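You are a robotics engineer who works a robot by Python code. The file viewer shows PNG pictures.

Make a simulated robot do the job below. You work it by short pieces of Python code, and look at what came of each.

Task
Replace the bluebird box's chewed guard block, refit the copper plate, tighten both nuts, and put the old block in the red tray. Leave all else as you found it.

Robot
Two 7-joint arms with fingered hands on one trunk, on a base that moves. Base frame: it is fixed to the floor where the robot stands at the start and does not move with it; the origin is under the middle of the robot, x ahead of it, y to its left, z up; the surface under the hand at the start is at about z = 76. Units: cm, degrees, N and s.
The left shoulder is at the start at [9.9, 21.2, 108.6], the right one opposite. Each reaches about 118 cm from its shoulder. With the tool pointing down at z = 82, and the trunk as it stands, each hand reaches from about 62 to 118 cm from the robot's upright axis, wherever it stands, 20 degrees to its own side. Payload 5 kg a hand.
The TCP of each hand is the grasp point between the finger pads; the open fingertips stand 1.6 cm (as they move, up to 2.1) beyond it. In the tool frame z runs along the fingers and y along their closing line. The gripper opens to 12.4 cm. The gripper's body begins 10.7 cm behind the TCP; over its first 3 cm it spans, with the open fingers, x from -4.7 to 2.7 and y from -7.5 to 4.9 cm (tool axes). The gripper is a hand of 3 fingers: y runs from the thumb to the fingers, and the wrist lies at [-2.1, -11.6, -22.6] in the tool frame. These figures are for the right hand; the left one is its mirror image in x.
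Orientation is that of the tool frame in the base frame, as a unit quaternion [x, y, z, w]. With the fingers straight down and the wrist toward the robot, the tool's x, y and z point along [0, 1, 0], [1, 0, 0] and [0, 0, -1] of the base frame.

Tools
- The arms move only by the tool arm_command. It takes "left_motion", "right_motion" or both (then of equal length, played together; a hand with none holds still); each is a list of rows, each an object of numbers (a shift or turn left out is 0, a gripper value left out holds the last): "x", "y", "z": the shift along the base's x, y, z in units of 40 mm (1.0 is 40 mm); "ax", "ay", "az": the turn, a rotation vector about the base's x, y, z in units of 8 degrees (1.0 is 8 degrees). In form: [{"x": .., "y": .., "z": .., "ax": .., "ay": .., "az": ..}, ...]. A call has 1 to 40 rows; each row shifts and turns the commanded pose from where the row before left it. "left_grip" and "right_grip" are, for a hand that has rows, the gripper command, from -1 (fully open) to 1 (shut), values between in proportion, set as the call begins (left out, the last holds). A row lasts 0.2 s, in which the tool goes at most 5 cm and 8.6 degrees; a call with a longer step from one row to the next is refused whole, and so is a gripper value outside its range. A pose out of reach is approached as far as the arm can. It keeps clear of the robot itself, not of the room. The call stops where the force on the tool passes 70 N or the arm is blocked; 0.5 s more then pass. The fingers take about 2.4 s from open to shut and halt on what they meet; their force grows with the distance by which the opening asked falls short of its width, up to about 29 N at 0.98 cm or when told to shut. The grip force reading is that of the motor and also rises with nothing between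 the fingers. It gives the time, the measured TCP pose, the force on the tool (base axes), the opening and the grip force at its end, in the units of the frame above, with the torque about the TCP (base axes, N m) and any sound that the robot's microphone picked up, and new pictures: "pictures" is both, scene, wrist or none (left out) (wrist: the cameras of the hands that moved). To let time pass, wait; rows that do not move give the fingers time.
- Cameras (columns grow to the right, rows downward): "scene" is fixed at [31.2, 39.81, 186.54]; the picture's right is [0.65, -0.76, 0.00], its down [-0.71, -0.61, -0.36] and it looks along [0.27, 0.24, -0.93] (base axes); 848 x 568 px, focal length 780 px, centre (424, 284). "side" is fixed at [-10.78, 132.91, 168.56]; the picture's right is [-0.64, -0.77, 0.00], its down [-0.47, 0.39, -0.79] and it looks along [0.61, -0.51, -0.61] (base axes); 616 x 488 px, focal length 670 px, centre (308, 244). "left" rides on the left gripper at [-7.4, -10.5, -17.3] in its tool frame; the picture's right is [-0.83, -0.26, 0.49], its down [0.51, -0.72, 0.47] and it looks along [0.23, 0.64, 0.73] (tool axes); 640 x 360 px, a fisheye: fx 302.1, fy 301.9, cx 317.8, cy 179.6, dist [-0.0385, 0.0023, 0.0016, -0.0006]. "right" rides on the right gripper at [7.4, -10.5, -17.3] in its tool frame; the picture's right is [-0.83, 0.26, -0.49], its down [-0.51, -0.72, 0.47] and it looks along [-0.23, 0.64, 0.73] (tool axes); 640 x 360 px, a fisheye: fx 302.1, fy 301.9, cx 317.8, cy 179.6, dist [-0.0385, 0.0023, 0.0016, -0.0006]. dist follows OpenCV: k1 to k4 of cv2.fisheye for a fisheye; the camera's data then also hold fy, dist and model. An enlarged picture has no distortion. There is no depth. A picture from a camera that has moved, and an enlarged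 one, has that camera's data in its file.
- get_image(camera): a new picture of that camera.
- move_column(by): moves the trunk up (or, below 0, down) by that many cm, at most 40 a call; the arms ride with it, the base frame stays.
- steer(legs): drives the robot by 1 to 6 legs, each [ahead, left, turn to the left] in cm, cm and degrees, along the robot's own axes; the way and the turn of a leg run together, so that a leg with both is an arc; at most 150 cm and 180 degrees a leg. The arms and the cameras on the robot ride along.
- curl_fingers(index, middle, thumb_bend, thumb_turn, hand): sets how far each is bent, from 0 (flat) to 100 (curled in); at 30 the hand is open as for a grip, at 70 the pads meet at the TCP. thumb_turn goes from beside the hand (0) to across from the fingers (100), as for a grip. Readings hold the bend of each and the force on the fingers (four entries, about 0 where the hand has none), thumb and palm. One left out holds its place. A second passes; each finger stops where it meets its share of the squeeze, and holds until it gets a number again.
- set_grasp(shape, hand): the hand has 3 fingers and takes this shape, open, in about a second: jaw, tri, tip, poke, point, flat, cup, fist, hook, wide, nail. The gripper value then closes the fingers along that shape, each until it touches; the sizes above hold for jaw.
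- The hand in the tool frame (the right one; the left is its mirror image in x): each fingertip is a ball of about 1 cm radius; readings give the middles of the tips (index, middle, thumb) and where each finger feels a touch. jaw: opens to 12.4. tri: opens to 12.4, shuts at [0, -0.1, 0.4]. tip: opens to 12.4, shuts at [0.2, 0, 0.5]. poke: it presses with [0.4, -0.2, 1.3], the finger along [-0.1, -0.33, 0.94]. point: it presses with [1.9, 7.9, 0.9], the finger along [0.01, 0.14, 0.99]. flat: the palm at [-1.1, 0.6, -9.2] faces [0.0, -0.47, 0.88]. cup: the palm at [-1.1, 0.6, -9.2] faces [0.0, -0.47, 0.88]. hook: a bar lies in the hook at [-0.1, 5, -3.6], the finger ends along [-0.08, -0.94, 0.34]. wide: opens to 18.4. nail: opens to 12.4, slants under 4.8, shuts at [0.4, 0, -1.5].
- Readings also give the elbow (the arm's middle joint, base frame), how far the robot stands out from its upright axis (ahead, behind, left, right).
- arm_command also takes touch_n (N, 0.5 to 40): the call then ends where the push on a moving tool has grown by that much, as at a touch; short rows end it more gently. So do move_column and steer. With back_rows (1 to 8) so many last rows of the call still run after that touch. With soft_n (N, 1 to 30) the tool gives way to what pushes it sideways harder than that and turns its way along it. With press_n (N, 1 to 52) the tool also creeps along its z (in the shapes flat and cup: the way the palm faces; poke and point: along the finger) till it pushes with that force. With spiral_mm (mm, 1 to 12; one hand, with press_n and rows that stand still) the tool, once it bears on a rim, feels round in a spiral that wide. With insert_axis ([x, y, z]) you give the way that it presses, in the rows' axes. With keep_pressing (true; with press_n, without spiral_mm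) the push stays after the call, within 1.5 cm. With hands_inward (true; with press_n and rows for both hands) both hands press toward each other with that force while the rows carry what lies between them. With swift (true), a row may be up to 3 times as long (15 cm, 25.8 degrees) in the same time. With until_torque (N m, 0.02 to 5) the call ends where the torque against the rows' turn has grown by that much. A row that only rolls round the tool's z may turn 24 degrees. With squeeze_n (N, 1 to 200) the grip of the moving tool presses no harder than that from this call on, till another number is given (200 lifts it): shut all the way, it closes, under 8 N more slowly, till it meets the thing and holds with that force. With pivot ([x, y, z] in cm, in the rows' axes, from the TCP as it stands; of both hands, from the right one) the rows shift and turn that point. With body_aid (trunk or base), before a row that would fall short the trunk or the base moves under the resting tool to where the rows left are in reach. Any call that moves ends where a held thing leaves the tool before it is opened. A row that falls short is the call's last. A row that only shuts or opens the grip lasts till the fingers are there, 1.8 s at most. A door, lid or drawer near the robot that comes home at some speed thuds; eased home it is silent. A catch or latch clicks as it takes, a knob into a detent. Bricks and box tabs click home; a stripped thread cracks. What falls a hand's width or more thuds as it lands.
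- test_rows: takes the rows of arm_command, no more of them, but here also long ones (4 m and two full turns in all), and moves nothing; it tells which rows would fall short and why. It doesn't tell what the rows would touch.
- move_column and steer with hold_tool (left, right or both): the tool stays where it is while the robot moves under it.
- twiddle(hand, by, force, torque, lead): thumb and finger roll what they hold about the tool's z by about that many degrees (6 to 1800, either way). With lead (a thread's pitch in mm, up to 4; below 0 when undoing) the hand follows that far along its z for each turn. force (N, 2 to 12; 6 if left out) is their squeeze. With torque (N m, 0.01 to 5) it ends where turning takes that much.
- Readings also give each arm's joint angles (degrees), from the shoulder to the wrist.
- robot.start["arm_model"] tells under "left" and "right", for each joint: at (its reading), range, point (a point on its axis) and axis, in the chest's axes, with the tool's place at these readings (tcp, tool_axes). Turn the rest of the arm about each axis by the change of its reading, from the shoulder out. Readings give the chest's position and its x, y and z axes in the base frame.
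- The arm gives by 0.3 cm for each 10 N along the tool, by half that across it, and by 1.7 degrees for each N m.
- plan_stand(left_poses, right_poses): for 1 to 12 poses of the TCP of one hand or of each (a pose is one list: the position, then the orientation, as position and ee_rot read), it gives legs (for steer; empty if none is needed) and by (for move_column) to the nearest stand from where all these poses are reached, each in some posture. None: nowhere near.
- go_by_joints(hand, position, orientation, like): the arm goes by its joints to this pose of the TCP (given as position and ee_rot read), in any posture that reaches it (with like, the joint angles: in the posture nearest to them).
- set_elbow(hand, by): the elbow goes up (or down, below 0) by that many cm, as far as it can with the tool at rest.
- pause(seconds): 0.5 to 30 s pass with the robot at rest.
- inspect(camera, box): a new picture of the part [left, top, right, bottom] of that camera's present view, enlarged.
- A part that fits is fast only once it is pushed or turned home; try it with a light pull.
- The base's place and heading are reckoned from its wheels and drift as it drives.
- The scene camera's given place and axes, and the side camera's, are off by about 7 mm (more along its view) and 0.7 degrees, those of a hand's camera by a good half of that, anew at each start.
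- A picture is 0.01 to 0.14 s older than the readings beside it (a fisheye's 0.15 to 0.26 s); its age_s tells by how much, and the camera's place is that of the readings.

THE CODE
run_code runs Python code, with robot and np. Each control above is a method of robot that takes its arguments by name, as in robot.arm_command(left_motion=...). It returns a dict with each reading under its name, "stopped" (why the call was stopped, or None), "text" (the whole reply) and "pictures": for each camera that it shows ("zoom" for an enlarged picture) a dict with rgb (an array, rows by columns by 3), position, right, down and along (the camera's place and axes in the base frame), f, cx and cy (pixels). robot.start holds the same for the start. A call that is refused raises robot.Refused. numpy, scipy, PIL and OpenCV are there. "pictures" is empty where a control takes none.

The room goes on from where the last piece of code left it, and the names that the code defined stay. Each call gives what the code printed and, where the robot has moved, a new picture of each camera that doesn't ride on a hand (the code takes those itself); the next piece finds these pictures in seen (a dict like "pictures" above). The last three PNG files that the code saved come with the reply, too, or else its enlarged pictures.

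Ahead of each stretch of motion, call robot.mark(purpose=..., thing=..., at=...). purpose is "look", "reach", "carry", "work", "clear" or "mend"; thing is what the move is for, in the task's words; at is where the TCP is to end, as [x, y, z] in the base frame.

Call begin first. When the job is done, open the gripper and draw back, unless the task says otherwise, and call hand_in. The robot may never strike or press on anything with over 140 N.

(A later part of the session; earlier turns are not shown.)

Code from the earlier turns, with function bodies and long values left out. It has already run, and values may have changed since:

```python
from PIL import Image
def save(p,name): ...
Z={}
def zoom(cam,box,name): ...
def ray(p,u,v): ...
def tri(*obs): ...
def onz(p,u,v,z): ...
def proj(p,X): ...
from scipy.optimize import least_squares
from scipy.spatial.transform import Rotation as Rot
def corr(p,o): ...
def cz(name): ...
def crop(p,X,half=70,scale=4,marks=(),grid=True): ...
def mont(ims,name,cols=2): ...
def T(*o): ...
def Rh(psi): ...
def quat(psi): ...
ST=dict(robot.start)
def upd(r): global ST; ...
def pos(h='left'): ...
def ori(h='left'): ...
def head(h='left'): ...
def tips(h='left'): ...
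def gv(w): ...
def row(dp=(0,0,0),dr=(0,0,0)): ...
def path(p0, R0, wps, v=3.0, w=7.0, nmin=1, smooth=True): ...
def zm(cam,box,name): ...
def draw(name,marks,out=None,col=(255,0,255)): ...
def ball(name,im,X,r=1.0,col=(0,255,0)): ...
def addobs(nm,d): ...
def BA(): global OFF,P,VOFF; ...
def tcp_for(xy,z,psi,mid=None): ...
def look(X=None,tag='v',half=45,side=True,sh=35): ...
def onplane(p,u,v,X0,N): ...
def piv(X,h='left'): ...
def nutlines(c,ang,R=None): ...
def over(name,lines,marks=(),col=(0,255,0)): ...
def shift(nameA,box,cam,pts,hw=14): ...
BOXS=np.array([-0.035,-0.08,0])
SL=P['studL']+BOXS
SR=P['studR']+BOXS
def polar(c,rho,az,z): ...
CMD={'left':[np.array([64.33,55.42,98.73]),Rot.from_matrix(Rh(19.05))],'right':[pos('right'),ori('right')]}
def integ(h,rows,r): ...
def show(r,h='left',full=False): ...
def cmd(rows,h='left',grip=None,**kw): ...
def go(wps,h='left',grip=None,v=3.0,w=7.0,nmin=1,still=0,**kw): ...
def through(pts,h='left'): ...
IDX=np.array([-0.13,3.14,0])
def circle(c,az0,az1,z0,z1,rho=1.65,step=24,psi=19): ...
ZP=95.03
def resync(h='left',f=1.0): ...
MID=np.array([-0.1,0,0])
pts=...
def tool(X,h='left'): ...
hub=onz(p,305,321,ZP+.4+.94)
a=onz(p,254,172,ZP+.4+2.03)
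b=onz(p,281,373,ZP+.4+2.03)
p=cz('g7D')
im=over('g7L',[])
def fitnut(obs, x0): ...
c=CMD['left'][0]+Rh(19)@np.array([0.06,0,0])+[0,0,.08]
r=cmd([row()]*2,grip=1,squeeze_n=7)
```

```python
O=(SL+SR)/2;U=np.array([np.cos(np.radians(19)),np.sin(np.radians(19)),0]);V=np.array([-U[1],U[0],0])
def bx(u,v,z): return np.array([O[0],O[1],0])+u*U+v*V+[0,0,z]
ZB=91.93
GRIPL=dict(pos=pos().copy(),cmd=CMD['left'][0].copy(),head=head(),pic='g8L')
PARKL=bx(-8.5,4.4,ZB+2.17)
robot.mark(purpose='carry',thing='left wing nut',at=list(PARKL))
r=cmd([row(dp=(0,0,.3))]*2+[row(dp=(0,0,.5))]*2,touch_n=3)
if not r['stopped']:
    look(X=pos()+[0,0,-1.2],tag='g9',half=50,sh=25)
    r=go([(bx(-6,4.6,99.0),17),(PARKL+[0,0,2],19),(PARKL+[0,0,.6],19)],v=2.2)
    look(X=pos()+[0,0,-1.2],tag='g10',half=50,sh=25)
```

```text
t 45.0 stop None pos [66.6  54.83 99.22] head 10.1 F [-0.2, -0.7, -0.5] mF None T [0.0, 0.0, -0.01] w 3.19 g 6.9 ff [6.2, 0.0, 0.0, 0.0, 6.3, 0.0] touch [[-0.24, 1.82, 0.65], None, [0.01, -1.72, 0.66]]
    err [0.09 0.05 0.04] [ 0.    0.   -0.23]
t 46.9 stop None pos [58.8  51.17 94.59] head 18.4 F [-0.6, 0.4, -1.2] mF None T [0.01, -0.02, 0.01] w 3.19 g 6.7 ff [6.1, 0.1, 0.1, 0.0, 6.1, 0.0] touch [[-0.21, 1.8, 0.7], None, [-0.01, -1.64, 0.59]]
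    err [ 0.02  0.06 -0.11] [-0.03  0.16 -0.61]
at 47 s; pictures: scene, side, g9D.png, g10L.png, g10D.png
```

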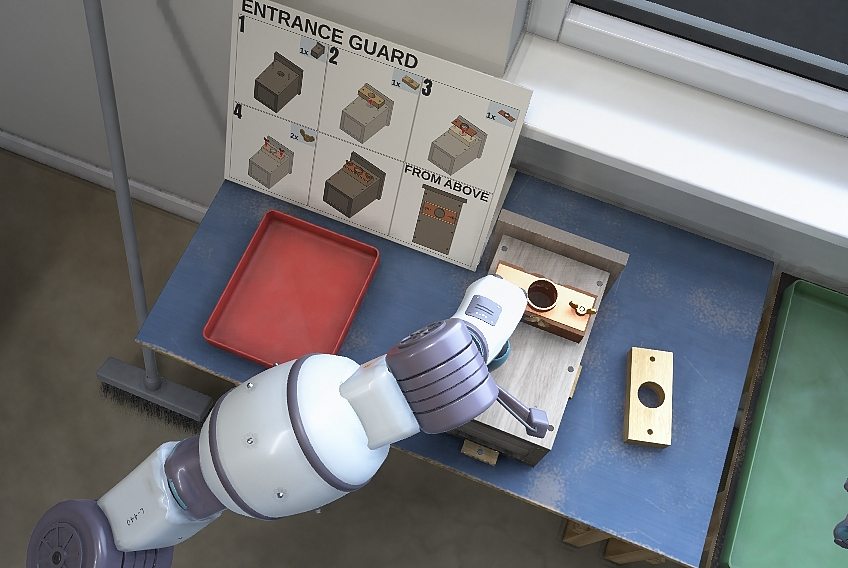

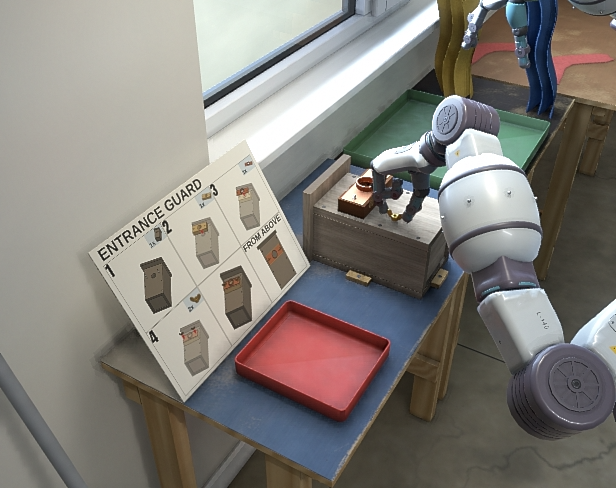

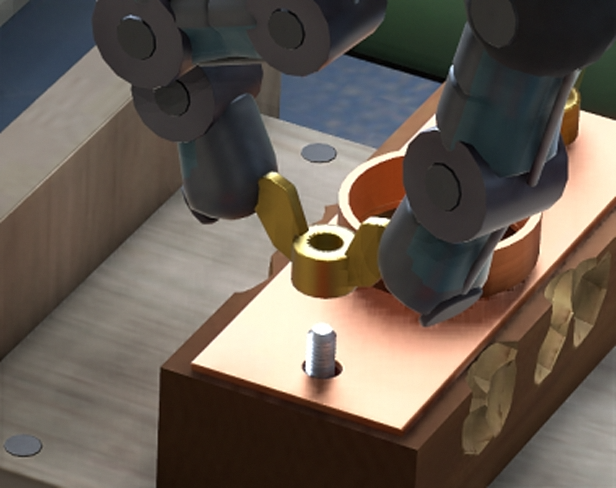

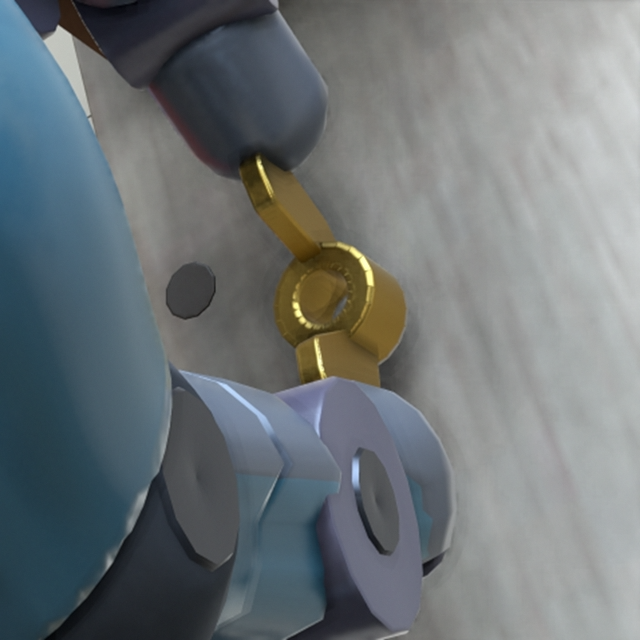

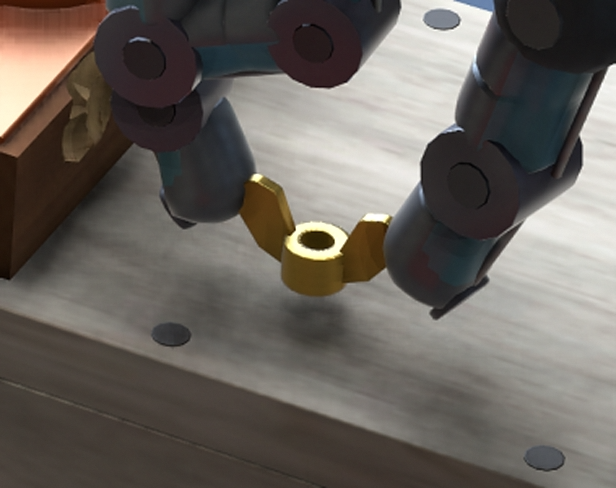

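```python
r=cmd([row(dp=(0,0,-.12))]*8,touch_n=1.5)
print(r['text'].split('\n')[-3:])
robot.mark(purpose='clear',thing='left wing nut',at=list(pos()+[0,0,4]))
r=cmd([row()]*3,grip=gv(4.3))
PARKL=dict(pos=pos().copy(),head=head())
look(X=pos()+[0,0,-1.2],tag='parkL',half=50,sh=25)
t=tcp_for(polar(SR,1.65,50,0),97.3,19,IDX)
robot.mark(purpose='reach',thing='right wing nut',at=list(t))
r=go([(CMD['left'][0]+[0,0,3],19),(CMD['left'][0]+[1,-.6,5.6],19),(t+[0,0,2.6],19),(t+[0,0,1.4],19)],v=2.2,still=1)
look(X=SR,tag='g11',half=55,sh=25)
over('g11L',nutlines([*SR[:2],ZP+.03],109),[P[k]+BOXS for k in P]).save('g11L.png')
```

```text
t 49.1 stop stopped in row 8 (left hand): the force on the tool changed by as much as was asked; the commanded pose now lies on the row's line, as far along as the tool got pos [58.72 51.16 93.91] head 19.0 F [0.1, 0.1, 0.8] mF None T [0.02, 0.01, 0.02] w 3.2 g 6.9 ff [6.7, 0.1, 0.0, 0.1, 6.5, 0.1] touch [[-0.15, 1.83, 0.61], None, [-0.08, -1.68, 0.56]]
    ["stopped in row 8 (left hand): the force on the tool changed by as much as was asked; the commanded pose now lies on the row's line, as far along as the tool got"]
['chest position: [8.18, 0.02, 109.99]', 'chest axes: [[0.8081, 0.0, -0.5891], [0.0, 1.0, 0.0001], [0.5891, -0.0001, 0.8081]]', "stopped in row 8 (left hand): the force on the tool changed by as much as was asked; the commanded pose now lies on the row's line, as far along as the tool got"]
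t 50.9 stop None pos [58.73 51.16 93.86] head 19.0 F [0.8, 0.1, -0.2] mF [-0.13, 0.16, 0.54] T [0.01, 0.0, -0.01] w 4.3 g 0.0 ff [0.1, 0.0, 0.1, 0.1, 0.0, 0.0] touch None
    err [ 0.01  0.   -0.05] [-0.03  0.16  0.  ]
t 53.4 stop None pos [68.02 45.06 98.78] head 19.0 F [0.2, 0.5, -0.2] mF None T [-0.01, -0.02, -0.01] w 4.32 g 0.1 ff [0.0, 0.0, 0.1, 0.0, 0.0, 0.0] touch None
    err [ 0.03 -0.11  0.08] [ 0.07  0.09 -0.04]
at 53 s; pictures: scene, side, parkLD.png, g11D.png, g11L.png
```

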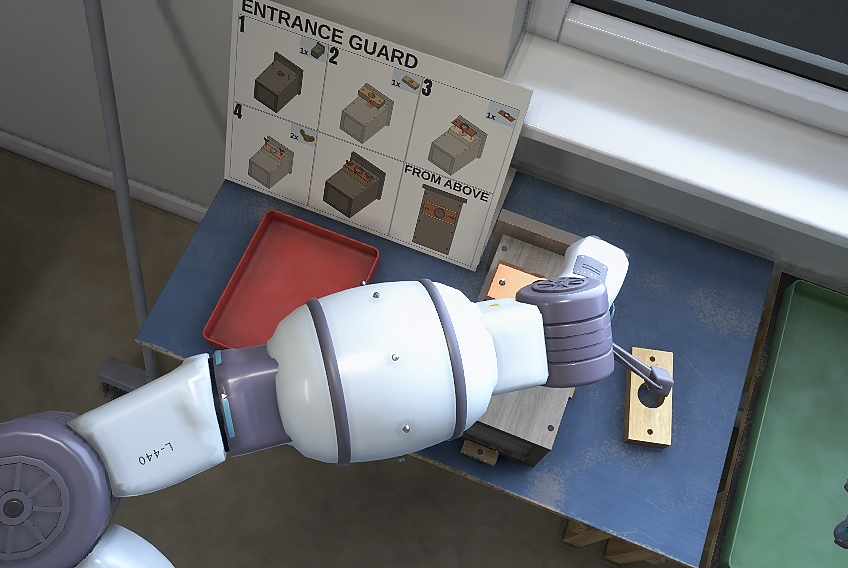

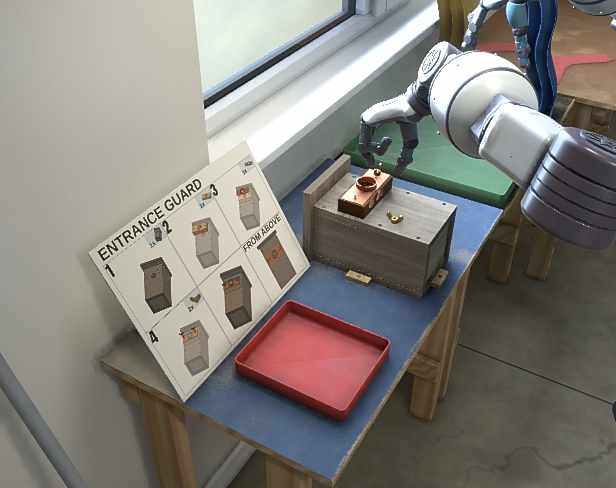

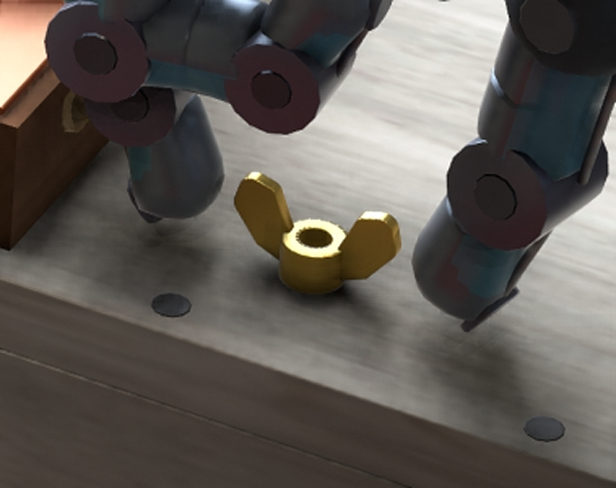

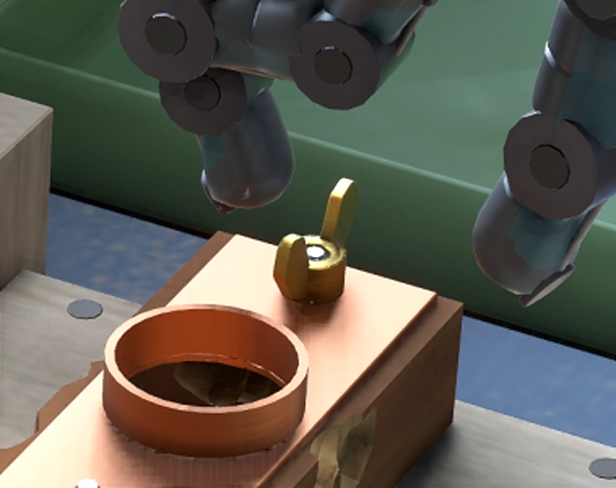

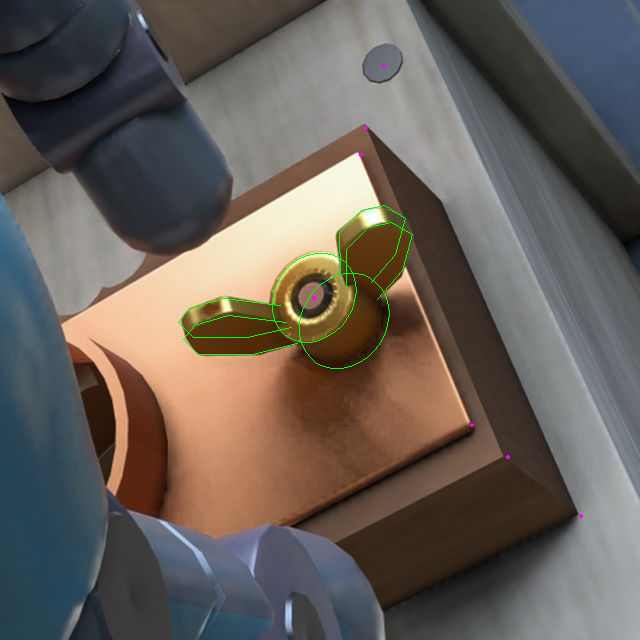

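```python
robot.mark(purpose='work',thing='right wing nut',at=list(tcp_for(polar(SR,1.7,338,0),97.6,19,IDX)))
r=cmd(through([tcp_for(polar(SR,1.65,50,0),97.9,19,IDX),tcp_for(polar(SR,1.65,56,0),97.3,19,IDX)]+circle(SR,56,76,97.3,97.3,step=10)))
az=76
def wingang(name,c,zoff=0.0,guess=None):
    pass
for k in range(5):
    r=cmd(through(circle(SR,az,az+7,97.3,97.3,step=7)));az+=7
    ff=r['left_finger forces'][0]
    zm('side',[357,160,397,192],'br%d'%k)
    if k>=2 and ff<2.6: break
mont([over('br%d'%j,nutlines([*SR[:2],ZP+.03],109)) for j in range(k+1)],'a.png',cols=3)
```

```text
t 54.4 stop None pos [67.5  45.42 97.33] head 18.8 F [0.5, 0.1, 0.7] mF None T [0.01, -0.02, -0.02] w 4.38 g 0.0 ff [1.2, 0.0, 0.1, 0.1, 0.0, 0.0] touch [[0.06, 2.43, 0.45], None, None]
    err [ 0.18 -0.09  0.03] [ 0.  -0.  -0.2]
t 55.1 stop None pos [67.19 45.49 97.21] head 18.8 F [2.6, -0.2, 0.4] mF None T [-0.02, 0.0, -0.05] w 4.35 g 0.1 ff [2.1, 0.1, 0.1, 0.0, 0.0, 0.0] touch [[0.03, 2.47, 0.52], None, None]
    err [ 0.06 -0.06 -0.09] [-0.07 -0.09 -0.2 ]
t 55.8 stop None pos [67.04 45.63 97.25] head 19.1 F [2.2, 0.6, -0.8] mF None T [0.04, -0.01, 0.02] w 4.26 g 0.0 ff [2.4, 0.0, 0.1, 0.0, 0.0, 0.0] touch [[-0.28, 2.35, 0.6], None, None]
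    err [ 0.11  0.07 -0.05] [-0.07 -0.09  0.06]
t 56.5 stop None pos [66.96 45.57 97.24] head 19.1 F [3.0, 0.0, -0.9] mF None T [-0.01, 0.0, -0.02] w 4.38 g 0.1 ff [2.5, 0.0, 0.0, 0.0, 0.0, 0.1] touch [[-0.41, 2.42, 0.55], None, None]
    err [ 0.24  0.02 -0.06] [ 0.   -0.    0.06]
at 56 s; pictures: scene, side, br1.png, br2.png, a.png
```

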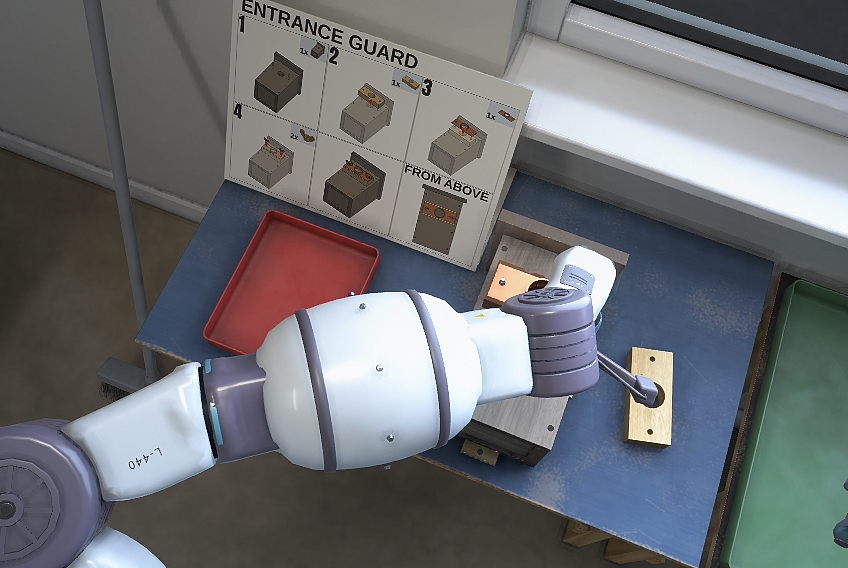

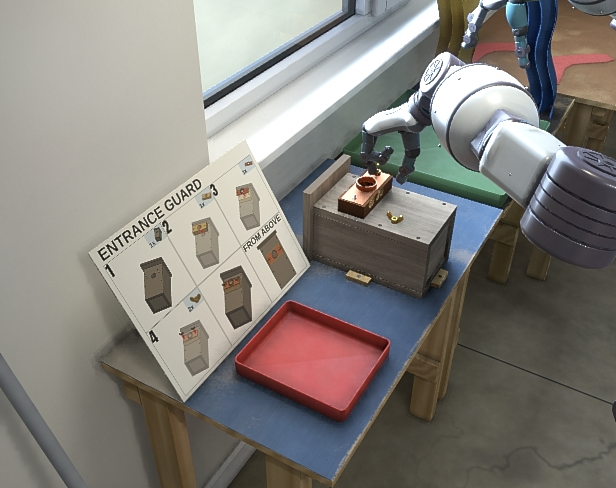

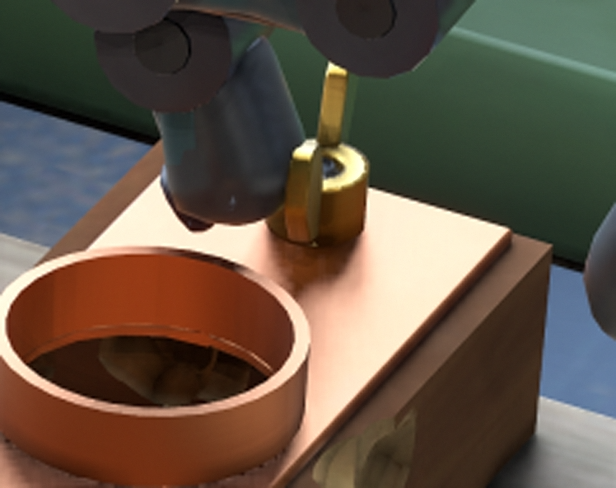

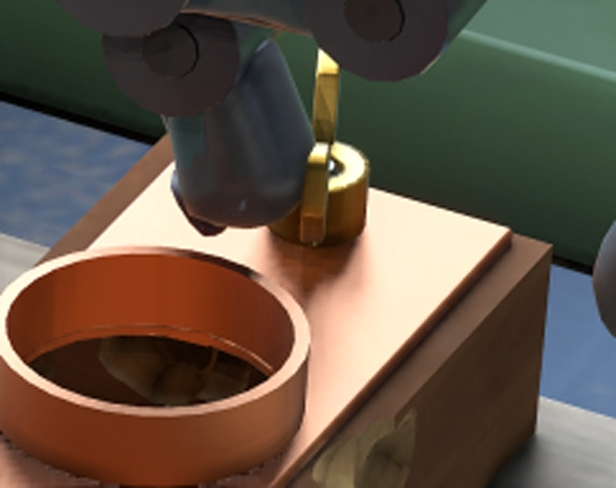

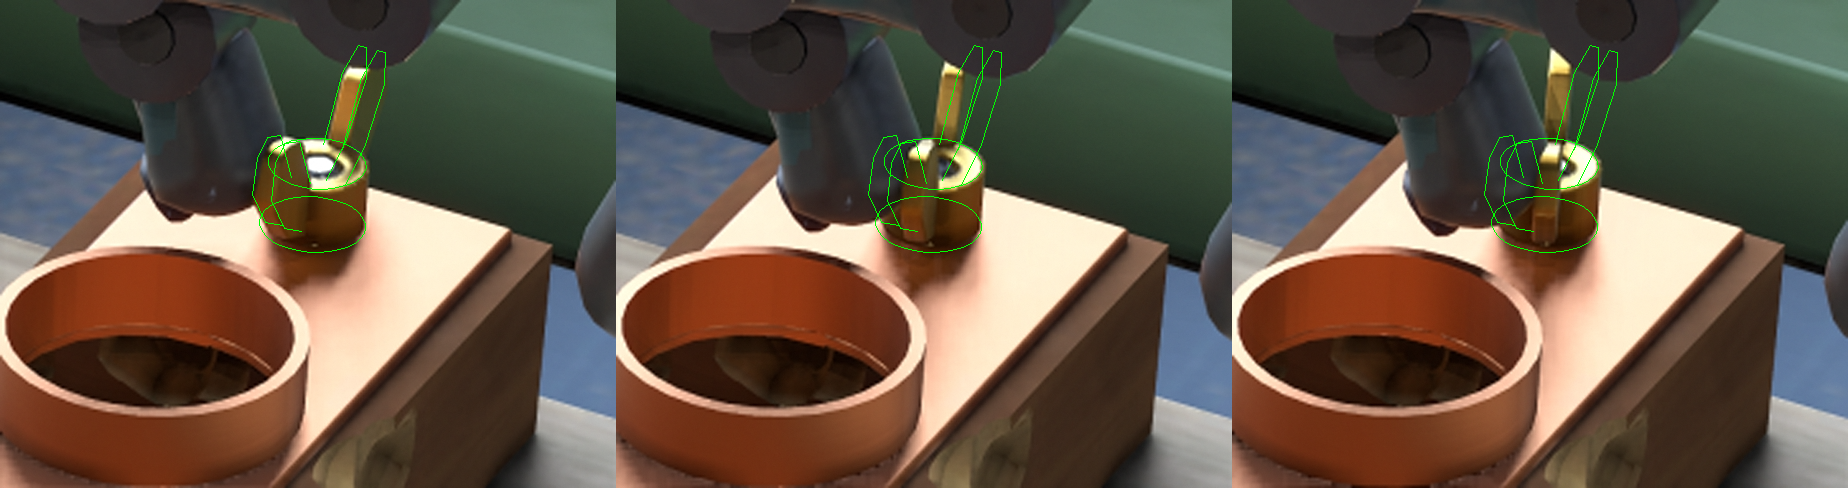

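```python
r=cmd(through(circle(SR,97,97+1140,97.3,97.6,rho=1.7,step=30)))
pts=circle(SR,97+1140,1785-90,97.6,97.7,rho=1.7,step=27)+circle(SR,1785-90,1785,97.7,97.65,rho=1.7,step=11)
pts+=[tcp_for(polar(SR,2.2,341,0),97.6,19,IDX),tcp_for(polar(SR,2.9,348,0),97.6,19,IDX),tcp_for(polar(SR,3.14,3,0),97.6,19,IDX),tcp_for(SR,97.6,19)]
r=cmd(through(pts)+[row()]*2)
look(X=SR+[0,0,.5],tag='g12',half=50,sh=20)
over('g12L',nutlines([*SR[:2],ZP+.42],17),[P[k]+BOXS for k in P]).save('a.png')
over('g12D',nutlines([*SR[:2],ZP+.42],17),[P[k]+BOXS for k in P]).save('g12D.png')
Image.fromarray(Z['g12L']['rgb']).save('g12L.png')
```

```text
t 64.5 stop None pos [65.57 44.6  97.63] head 19.1 F [0.7, 2.3, -0.2] mF None T [-0.01, 0.0, 0.11] w 4.32 g 0.2 ff [2.2, 0.1, 0.0, 0.1, 0.0, 0.0] touch [[-0.83, 3.17, 0.35], None, None]
    err [0.21 0.02 0.03] [0.16 0.03 0.12]
t 71.3 stop None pos [70.01 44.86 97.64] head 19.0 F [1.0, 0.1, 0.1] mF [0.07, 0.46, 0.28] T [0.0, 0.01, 0.0] w 4.16 g 0.0 ff [0.1, 0.0, 0.1, 0.1, 0.0, 0.0] touch None
    err [ 0.11 -0.04  0.04] [ 0.   -0.   -0.04]
at 71 s; pictures: scene, side, a.png, g12D.png, g12L.png
```

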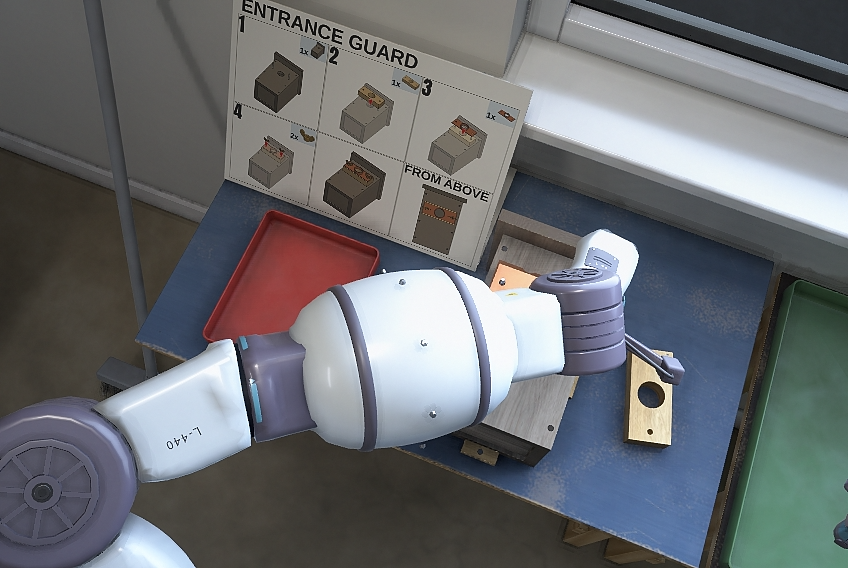

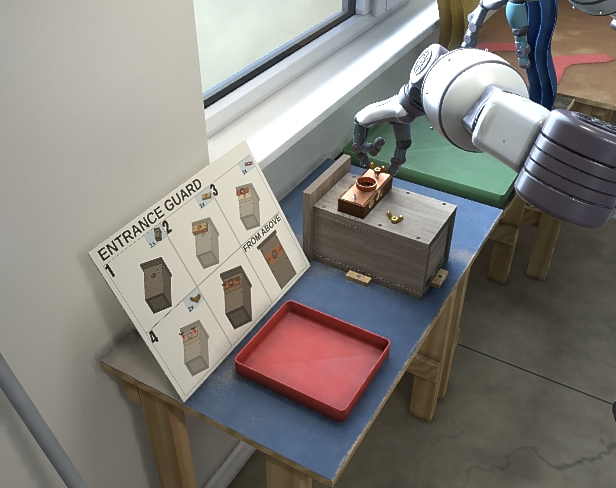

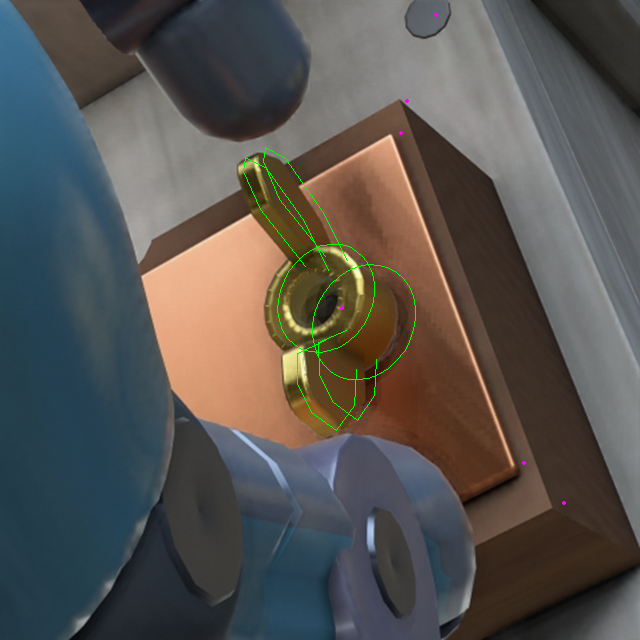

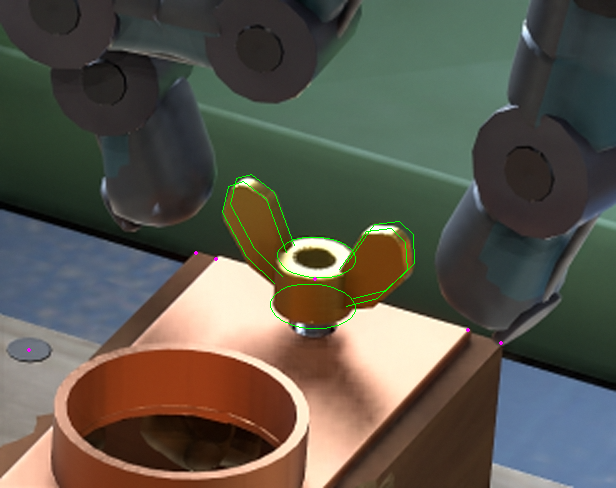

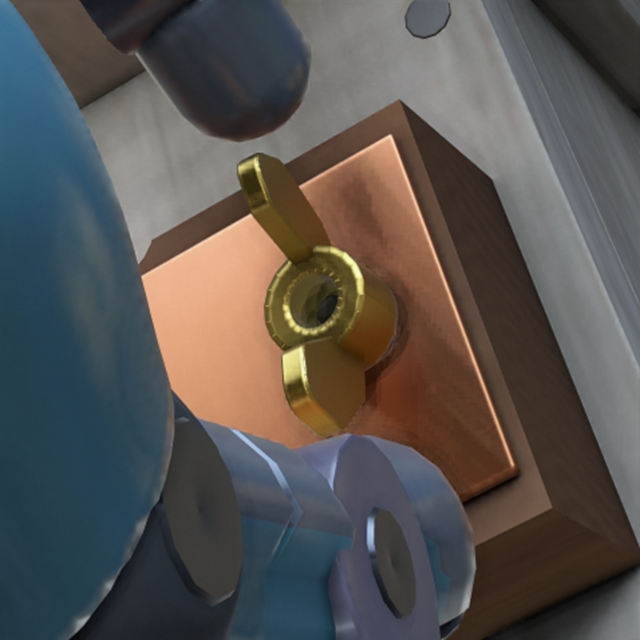

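```python
p=cz('g12L')
hub=onz(p,315,300,ZP+.4+.94);a=onz(p,251,160,ZP+.4+2.03);b=onz(p,293,357,ZP+.4+2.03)
ang=np.degrees(np.arctan2(*(a-b)[1::-1]));print(tool(hub),tool(a),tool(b),ang)
th=tool(hub)
c=CMD['left'][0]+Rh(19)@np.array([th[0]+.05,th[1]-.03,0])
robot.mark(purpose='reach',thing='right wing nut',at=list(c))
r=go([(c,ang)],nmin=2)
r=cmd([row()]*2,grip=1,squeeze_n=7)
print(r['left_fingertips'])
look(X=SR+[0,0,.5],tag='g13',half=50,sh=20)
GRIPR=dict(pos=pos().copy(),cmd=CMD['left'][0].copy(),head=head(),pic='g13L')
PR=bx(-8.8,-4.4,93.9)
if r['left_width']>2.9:
    robot.mark(purpose='carry',thing='right wing nut',at=list(PR))
    r=cmd([row(dp=(0,0,.3))]*2+[row(dp=(0,0,.5))]*2,touch_n=3)
    if not r['stopped'] and r['left_width']>2.9:
        r=go([(bx(-6.3,-4.6,99.0),18),(PR+[0,0,2],19),(PR+[0,0,.6],19)],v=2.2)
        look(X=pos()+[0,0,-1.2],tag='g14',half=50,sh=25)
```

```text
[ 0.13 -0.02  1.27] [-0.05  1.44  0.18] [ 0.14 -1.13  0.18] 14.660673298261674
t 72.0 stop None pos [69.88 45.08 97.75] head 14.8 F [0.5, -0.5, 0.3] mF None T [-0.02, 0.01, -0.04] w 4.16 g 0.1 ff [0.0, 0.1, 0.1, 0.0, 0.1, 0.0] touch None
    err [0.08 0.02 0.15] [0.16 0.02 0.13]
t 73.3 stop None pos [70.08 45.14 97.73] head 14.8 F [0.4, 1.1, 1.1] mF [0.68, 0.29, 0.43] T [0.01, -0.06, 0.0] w 2.92 g 7.7 ff [7.4, 0.0, 0.0, 0.0, 5.7, 0.1] touch [[-0.28, 1.55, 0.71], None, [-0.07, -1.79, 0.47]]
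    err [0.28 0.08 0.13] [-0.    0.    0.13]
[[-0.2, 2.32, 0.47], [1.33, -0.52, -6.12], [0.05, -2.7, 0.3]]
t 74.8 stop stopped in row 4 (left hand): the held thing left the tool; the commanded pose is now the measured one pos [70.07 45.   99.13] head 14.8 F [0.9, 0.3, 0.0] mF None T [0.01, 0.0, 0.0] w 2.04 g 6.6 ff [0.1, 0.0, 0.0, 0.0, 0.0, 0.0] touch None
    ['stopped in row 4 (left hand): the held thing left the tool; the commanded pose is now the measured one']
at 75 s; pictures: scene, side, g13L.png, g13D.png
```

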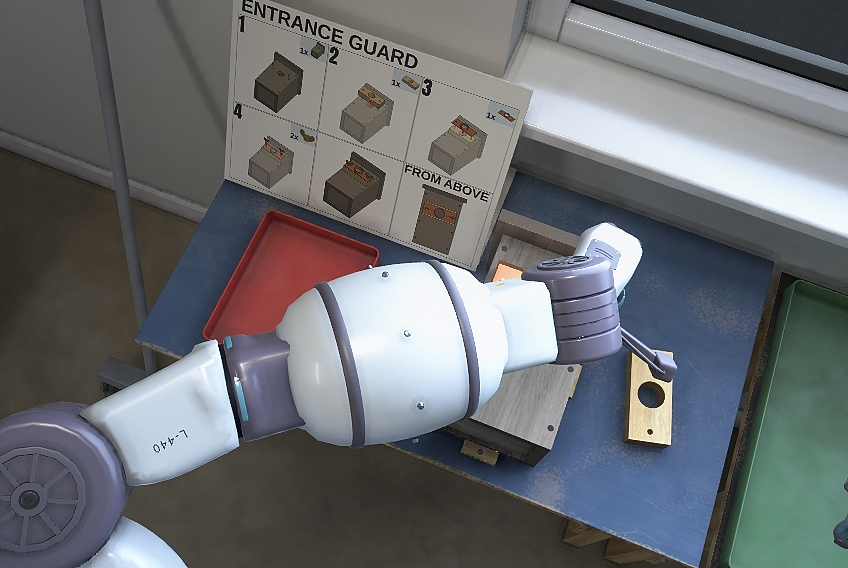

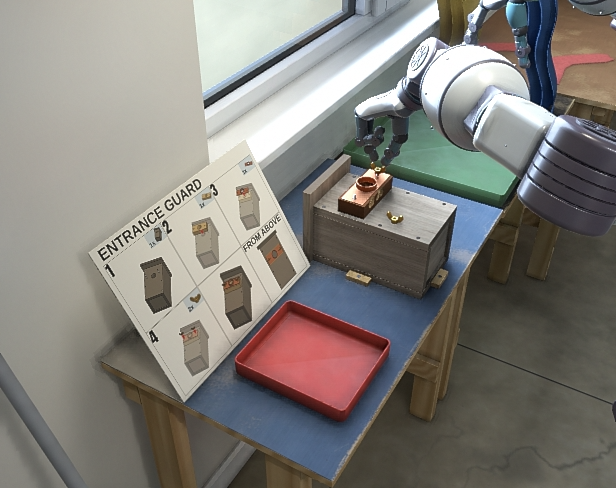

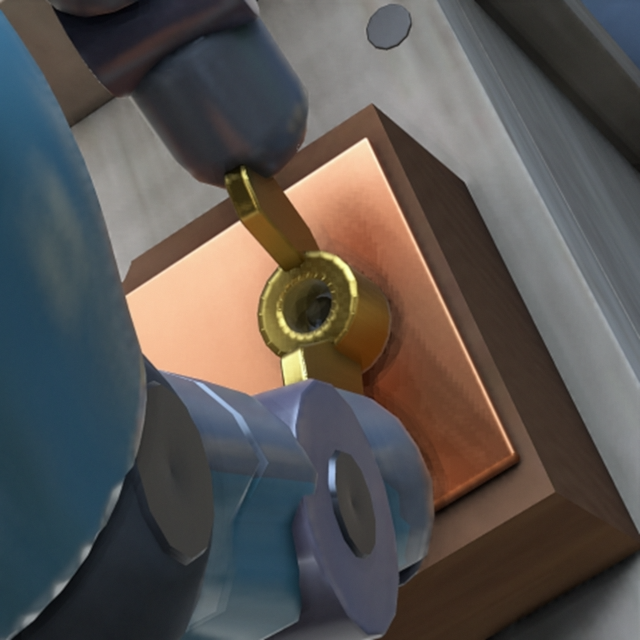

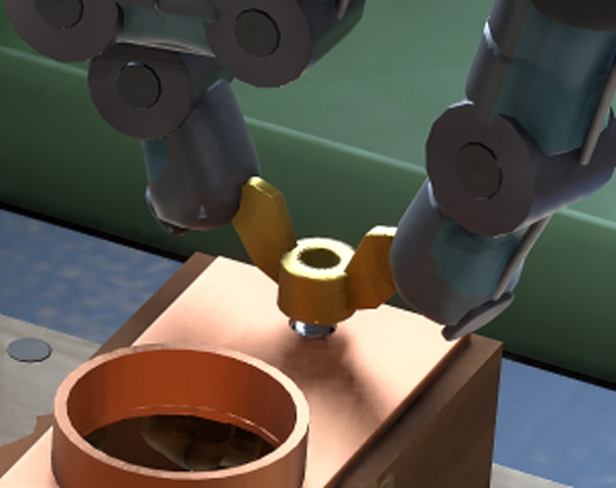

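```python
look(X=SR+[0,0,.5],tag='g15',half=50,sh=20)
over('g15D',nutlines([*SR[:2],ZP+.42],15),[P[k]+BOXS for k in P]).save('a.png')
print(ST['left_fingertips'])
```

```text
[[-0.35, 1.05, 0.29], [1.16, -0.25, -7.02], [-0.08, -1.57, 0.2]]
at 76 s; pictures: g15L.png, g15D.png, a.png
```

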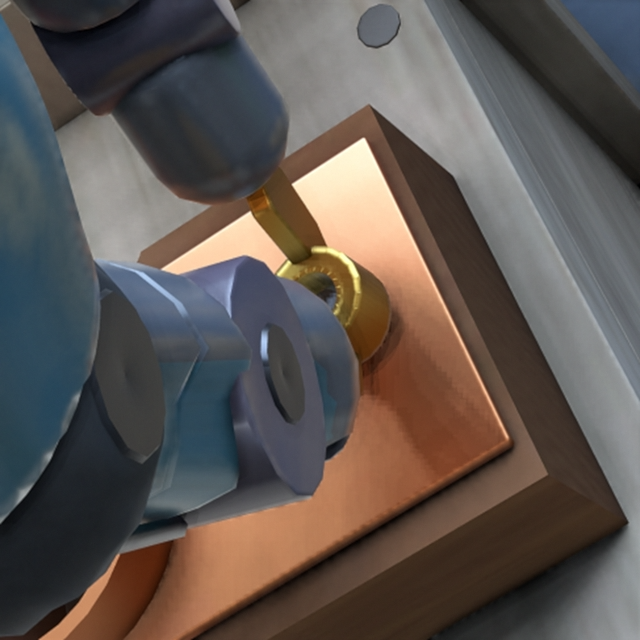

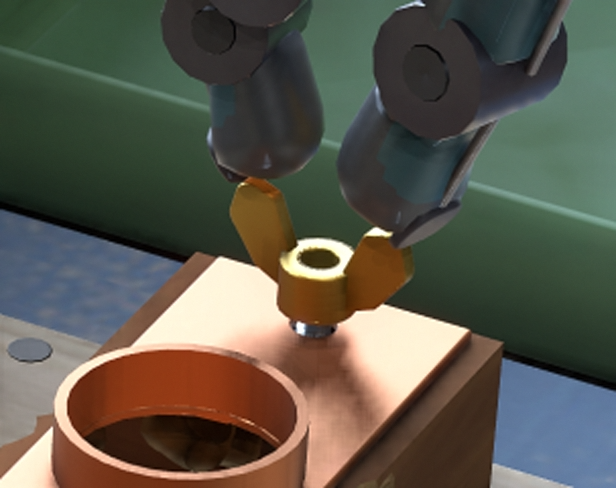

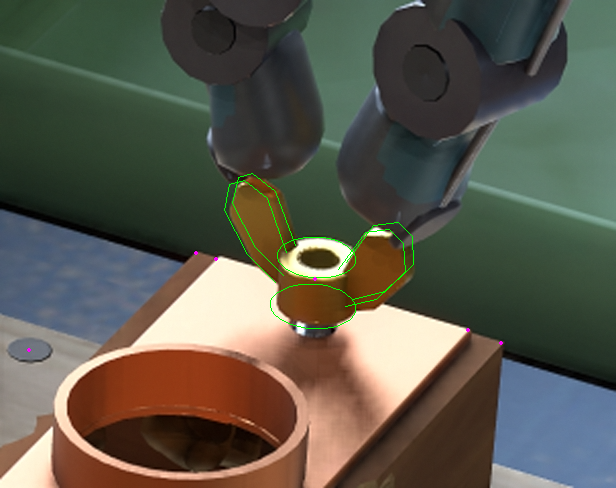

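```python
robot.mark(purpose='mend',thing='right wing nut',at=[69.92,45.0,97.4])
r=cmd([row(dp=(0,0,.1))]+[row()]*4,grip=gv(4.4))
r=go([((69.9,44.98,97.38),14.8)],v=.8,still=2)
look(X=SR+[0,0,.5],tag='g16',half=50,sh=20)
over('g16L',nutlines(tcp_for(pos(),ZP+.4,14.8,-MID),14.8)).save('a.png')
```

```text
t 76.7 stop None pos [70.   44.98 99.24] head 14.8 F [0.4, 1.0, -0.8] mF [-0.19, 0.15, 0.18] T [0.01, 0.01, -0.01] w 4.09 g 0.1 ff [0.0, 0.0, 0.0, 0.0, 0.0, 0.1] touch None
    err [-0.07 -0.02  0.01] [0. 0. 0.]
t 78.0 stop None pos [69.72 45.11 97.31] head 14.8 F [1.4, -0.8, 0.3] mF [-0.18, -0.14, 0.44] T [0.02, 0.0, -0.04] w 4.09 g 0.0 ff [0.1, 0.1, 0.0, 0.0, 0.1, 0.1] touch None
    err [-0.18  0.13 -0.07] [ 0.16  0.02 -0.01]
at 78 s; pictures: scene, side, g16L.png, g16D.png, a.png
```

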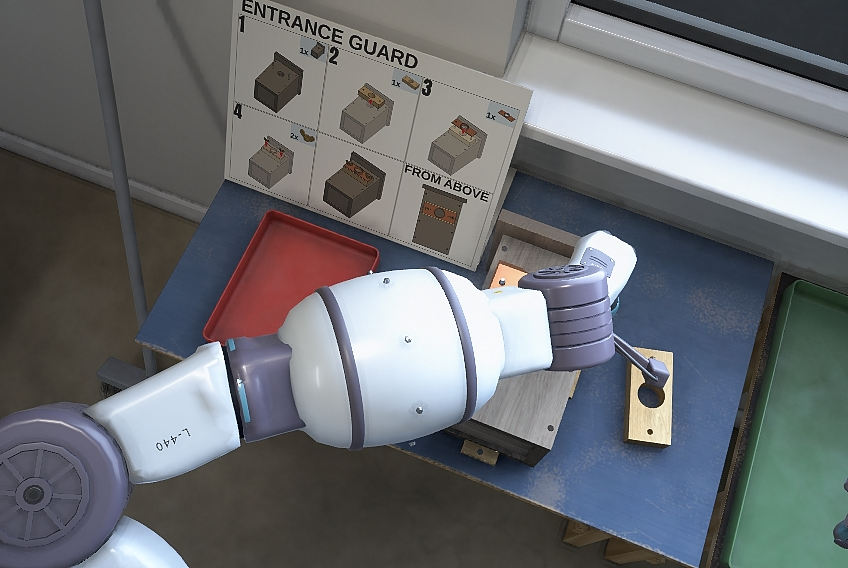

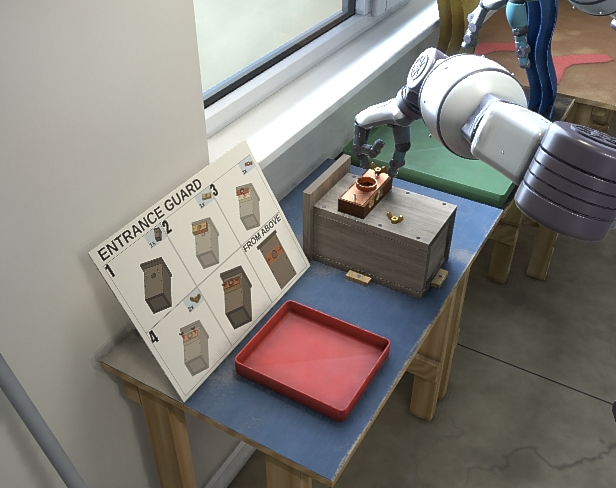

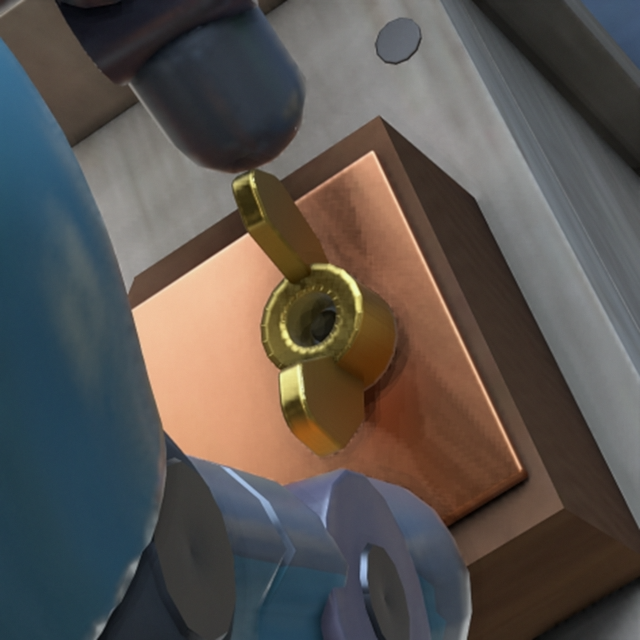

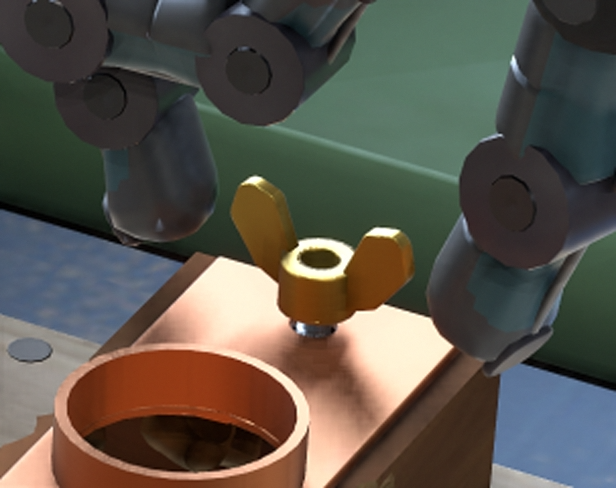

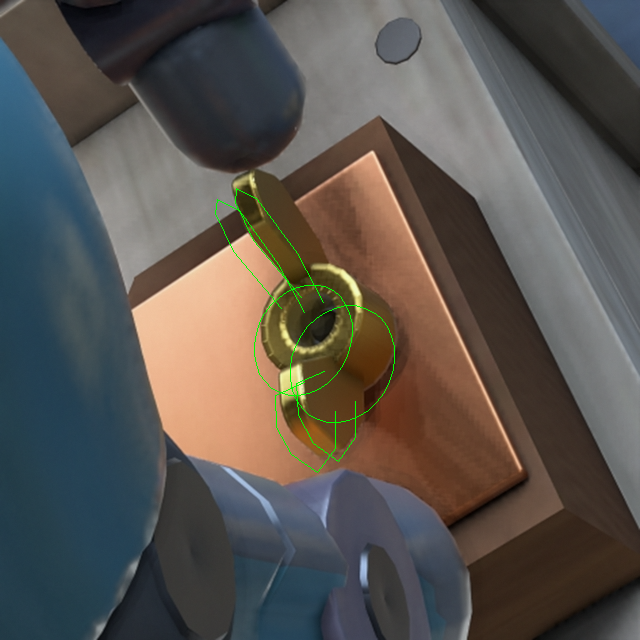

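```python
r=cmd([row(dp=(.1,-.08,0))]+[row()]*2,grip=1,squeeze_n=8)
print(r['left_fingertips'])
look(X=SR+[0,0,.5],tag='g17',half=50,sh=20)
```

```text
t 79.1 stop None pos [69.99 45.01 97.31] head 14.8 F [-0.2, 1.0, 0.2] mF [0.28, 0.53, 0.17] T [-0.02, -0.02, -0.01] w 3.14 g 8.4 ff [7.4, 0.0, 0.0, 0.1, 6.5, 0.0] touch [[-0.1, 1.65, 0.5], None, [-0.03, -1.83, 0.53]]
    err [-0.01  0.11 -0.07] [ 0.16  0.02 -0.01]
[[-0.16, 2.37, 0.55], [1.22, -0.5, -5.97], [-0.02, -2.7, 0.4]]
at 79 s; pictures: scene, side, g17L.png, g17D.png
```

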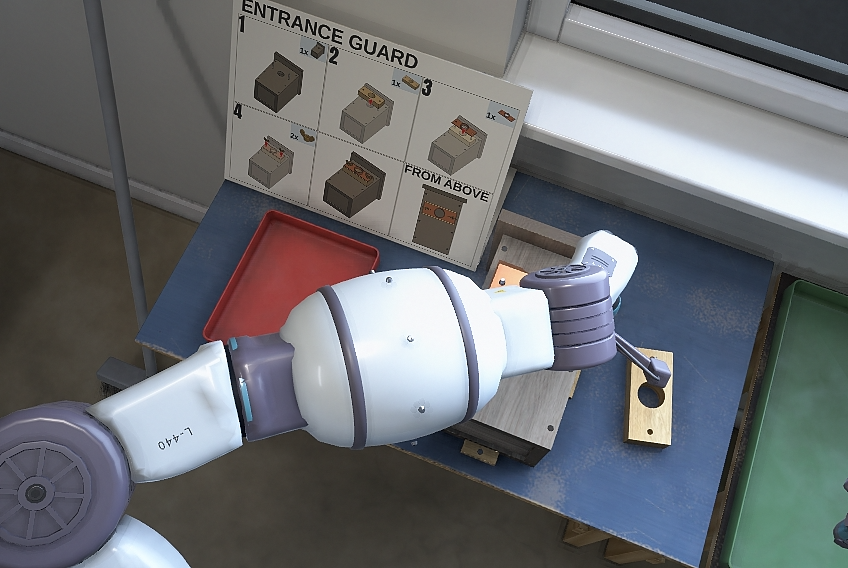

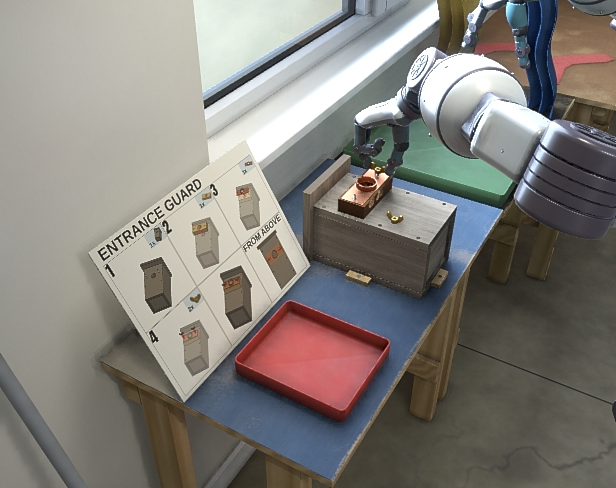

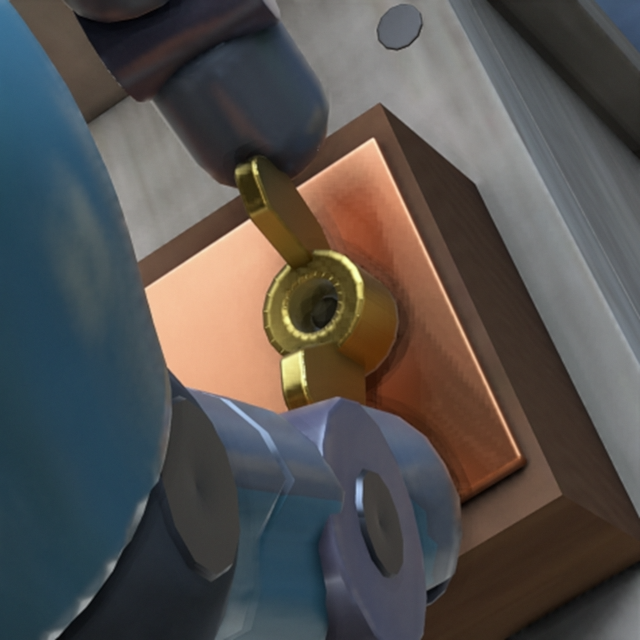

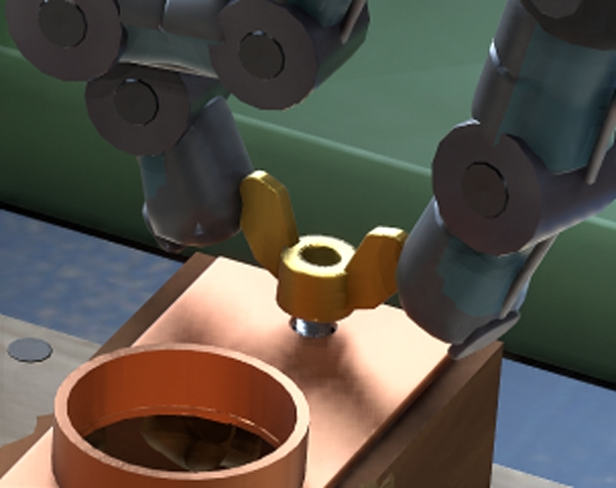

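```python
robot.mark(purpose='carry',thing='right wing nut',at=list(bx(-8.8,-4.4,93.6)))
r=cmd([row(dp=.1*U+.04*V+[0,0,.05],dr=(0,0,1))]+[row(dp=(0,0,.15),dr=(0,0,1))]*3+[row(dp=(0,0,.4))]*3,touch_n=3)
print(r['left_fingertips'])
look(X=pos()+[0,0,-1.5],tag='g18',half=50,sh=25)
```

```text
t 81.0 stop None pos [69.85 45.01 99.2 ] head 18.6 F [-0.4, -0.2, -0.6] mF None T [-0.03, 0.05, 0.01] w 3.01 g 8.2 ff [7.7, 0.1, 0.0, 0.1, 7.5, 0.0] touch [[-0.06, 1.69, 0.49], None, [-0.04, -1.75, 0.48]]
    err [-0.23  0.04  0.12] [-0.16 -0.03 -0.25]
[[-0.16, 2.37, 0.55], [1.24, -0.42, -7.12], [-0.02, -2.7, 0.4]]
at 81 s; pictures: scene, side, g18L.png, g18D.png
```

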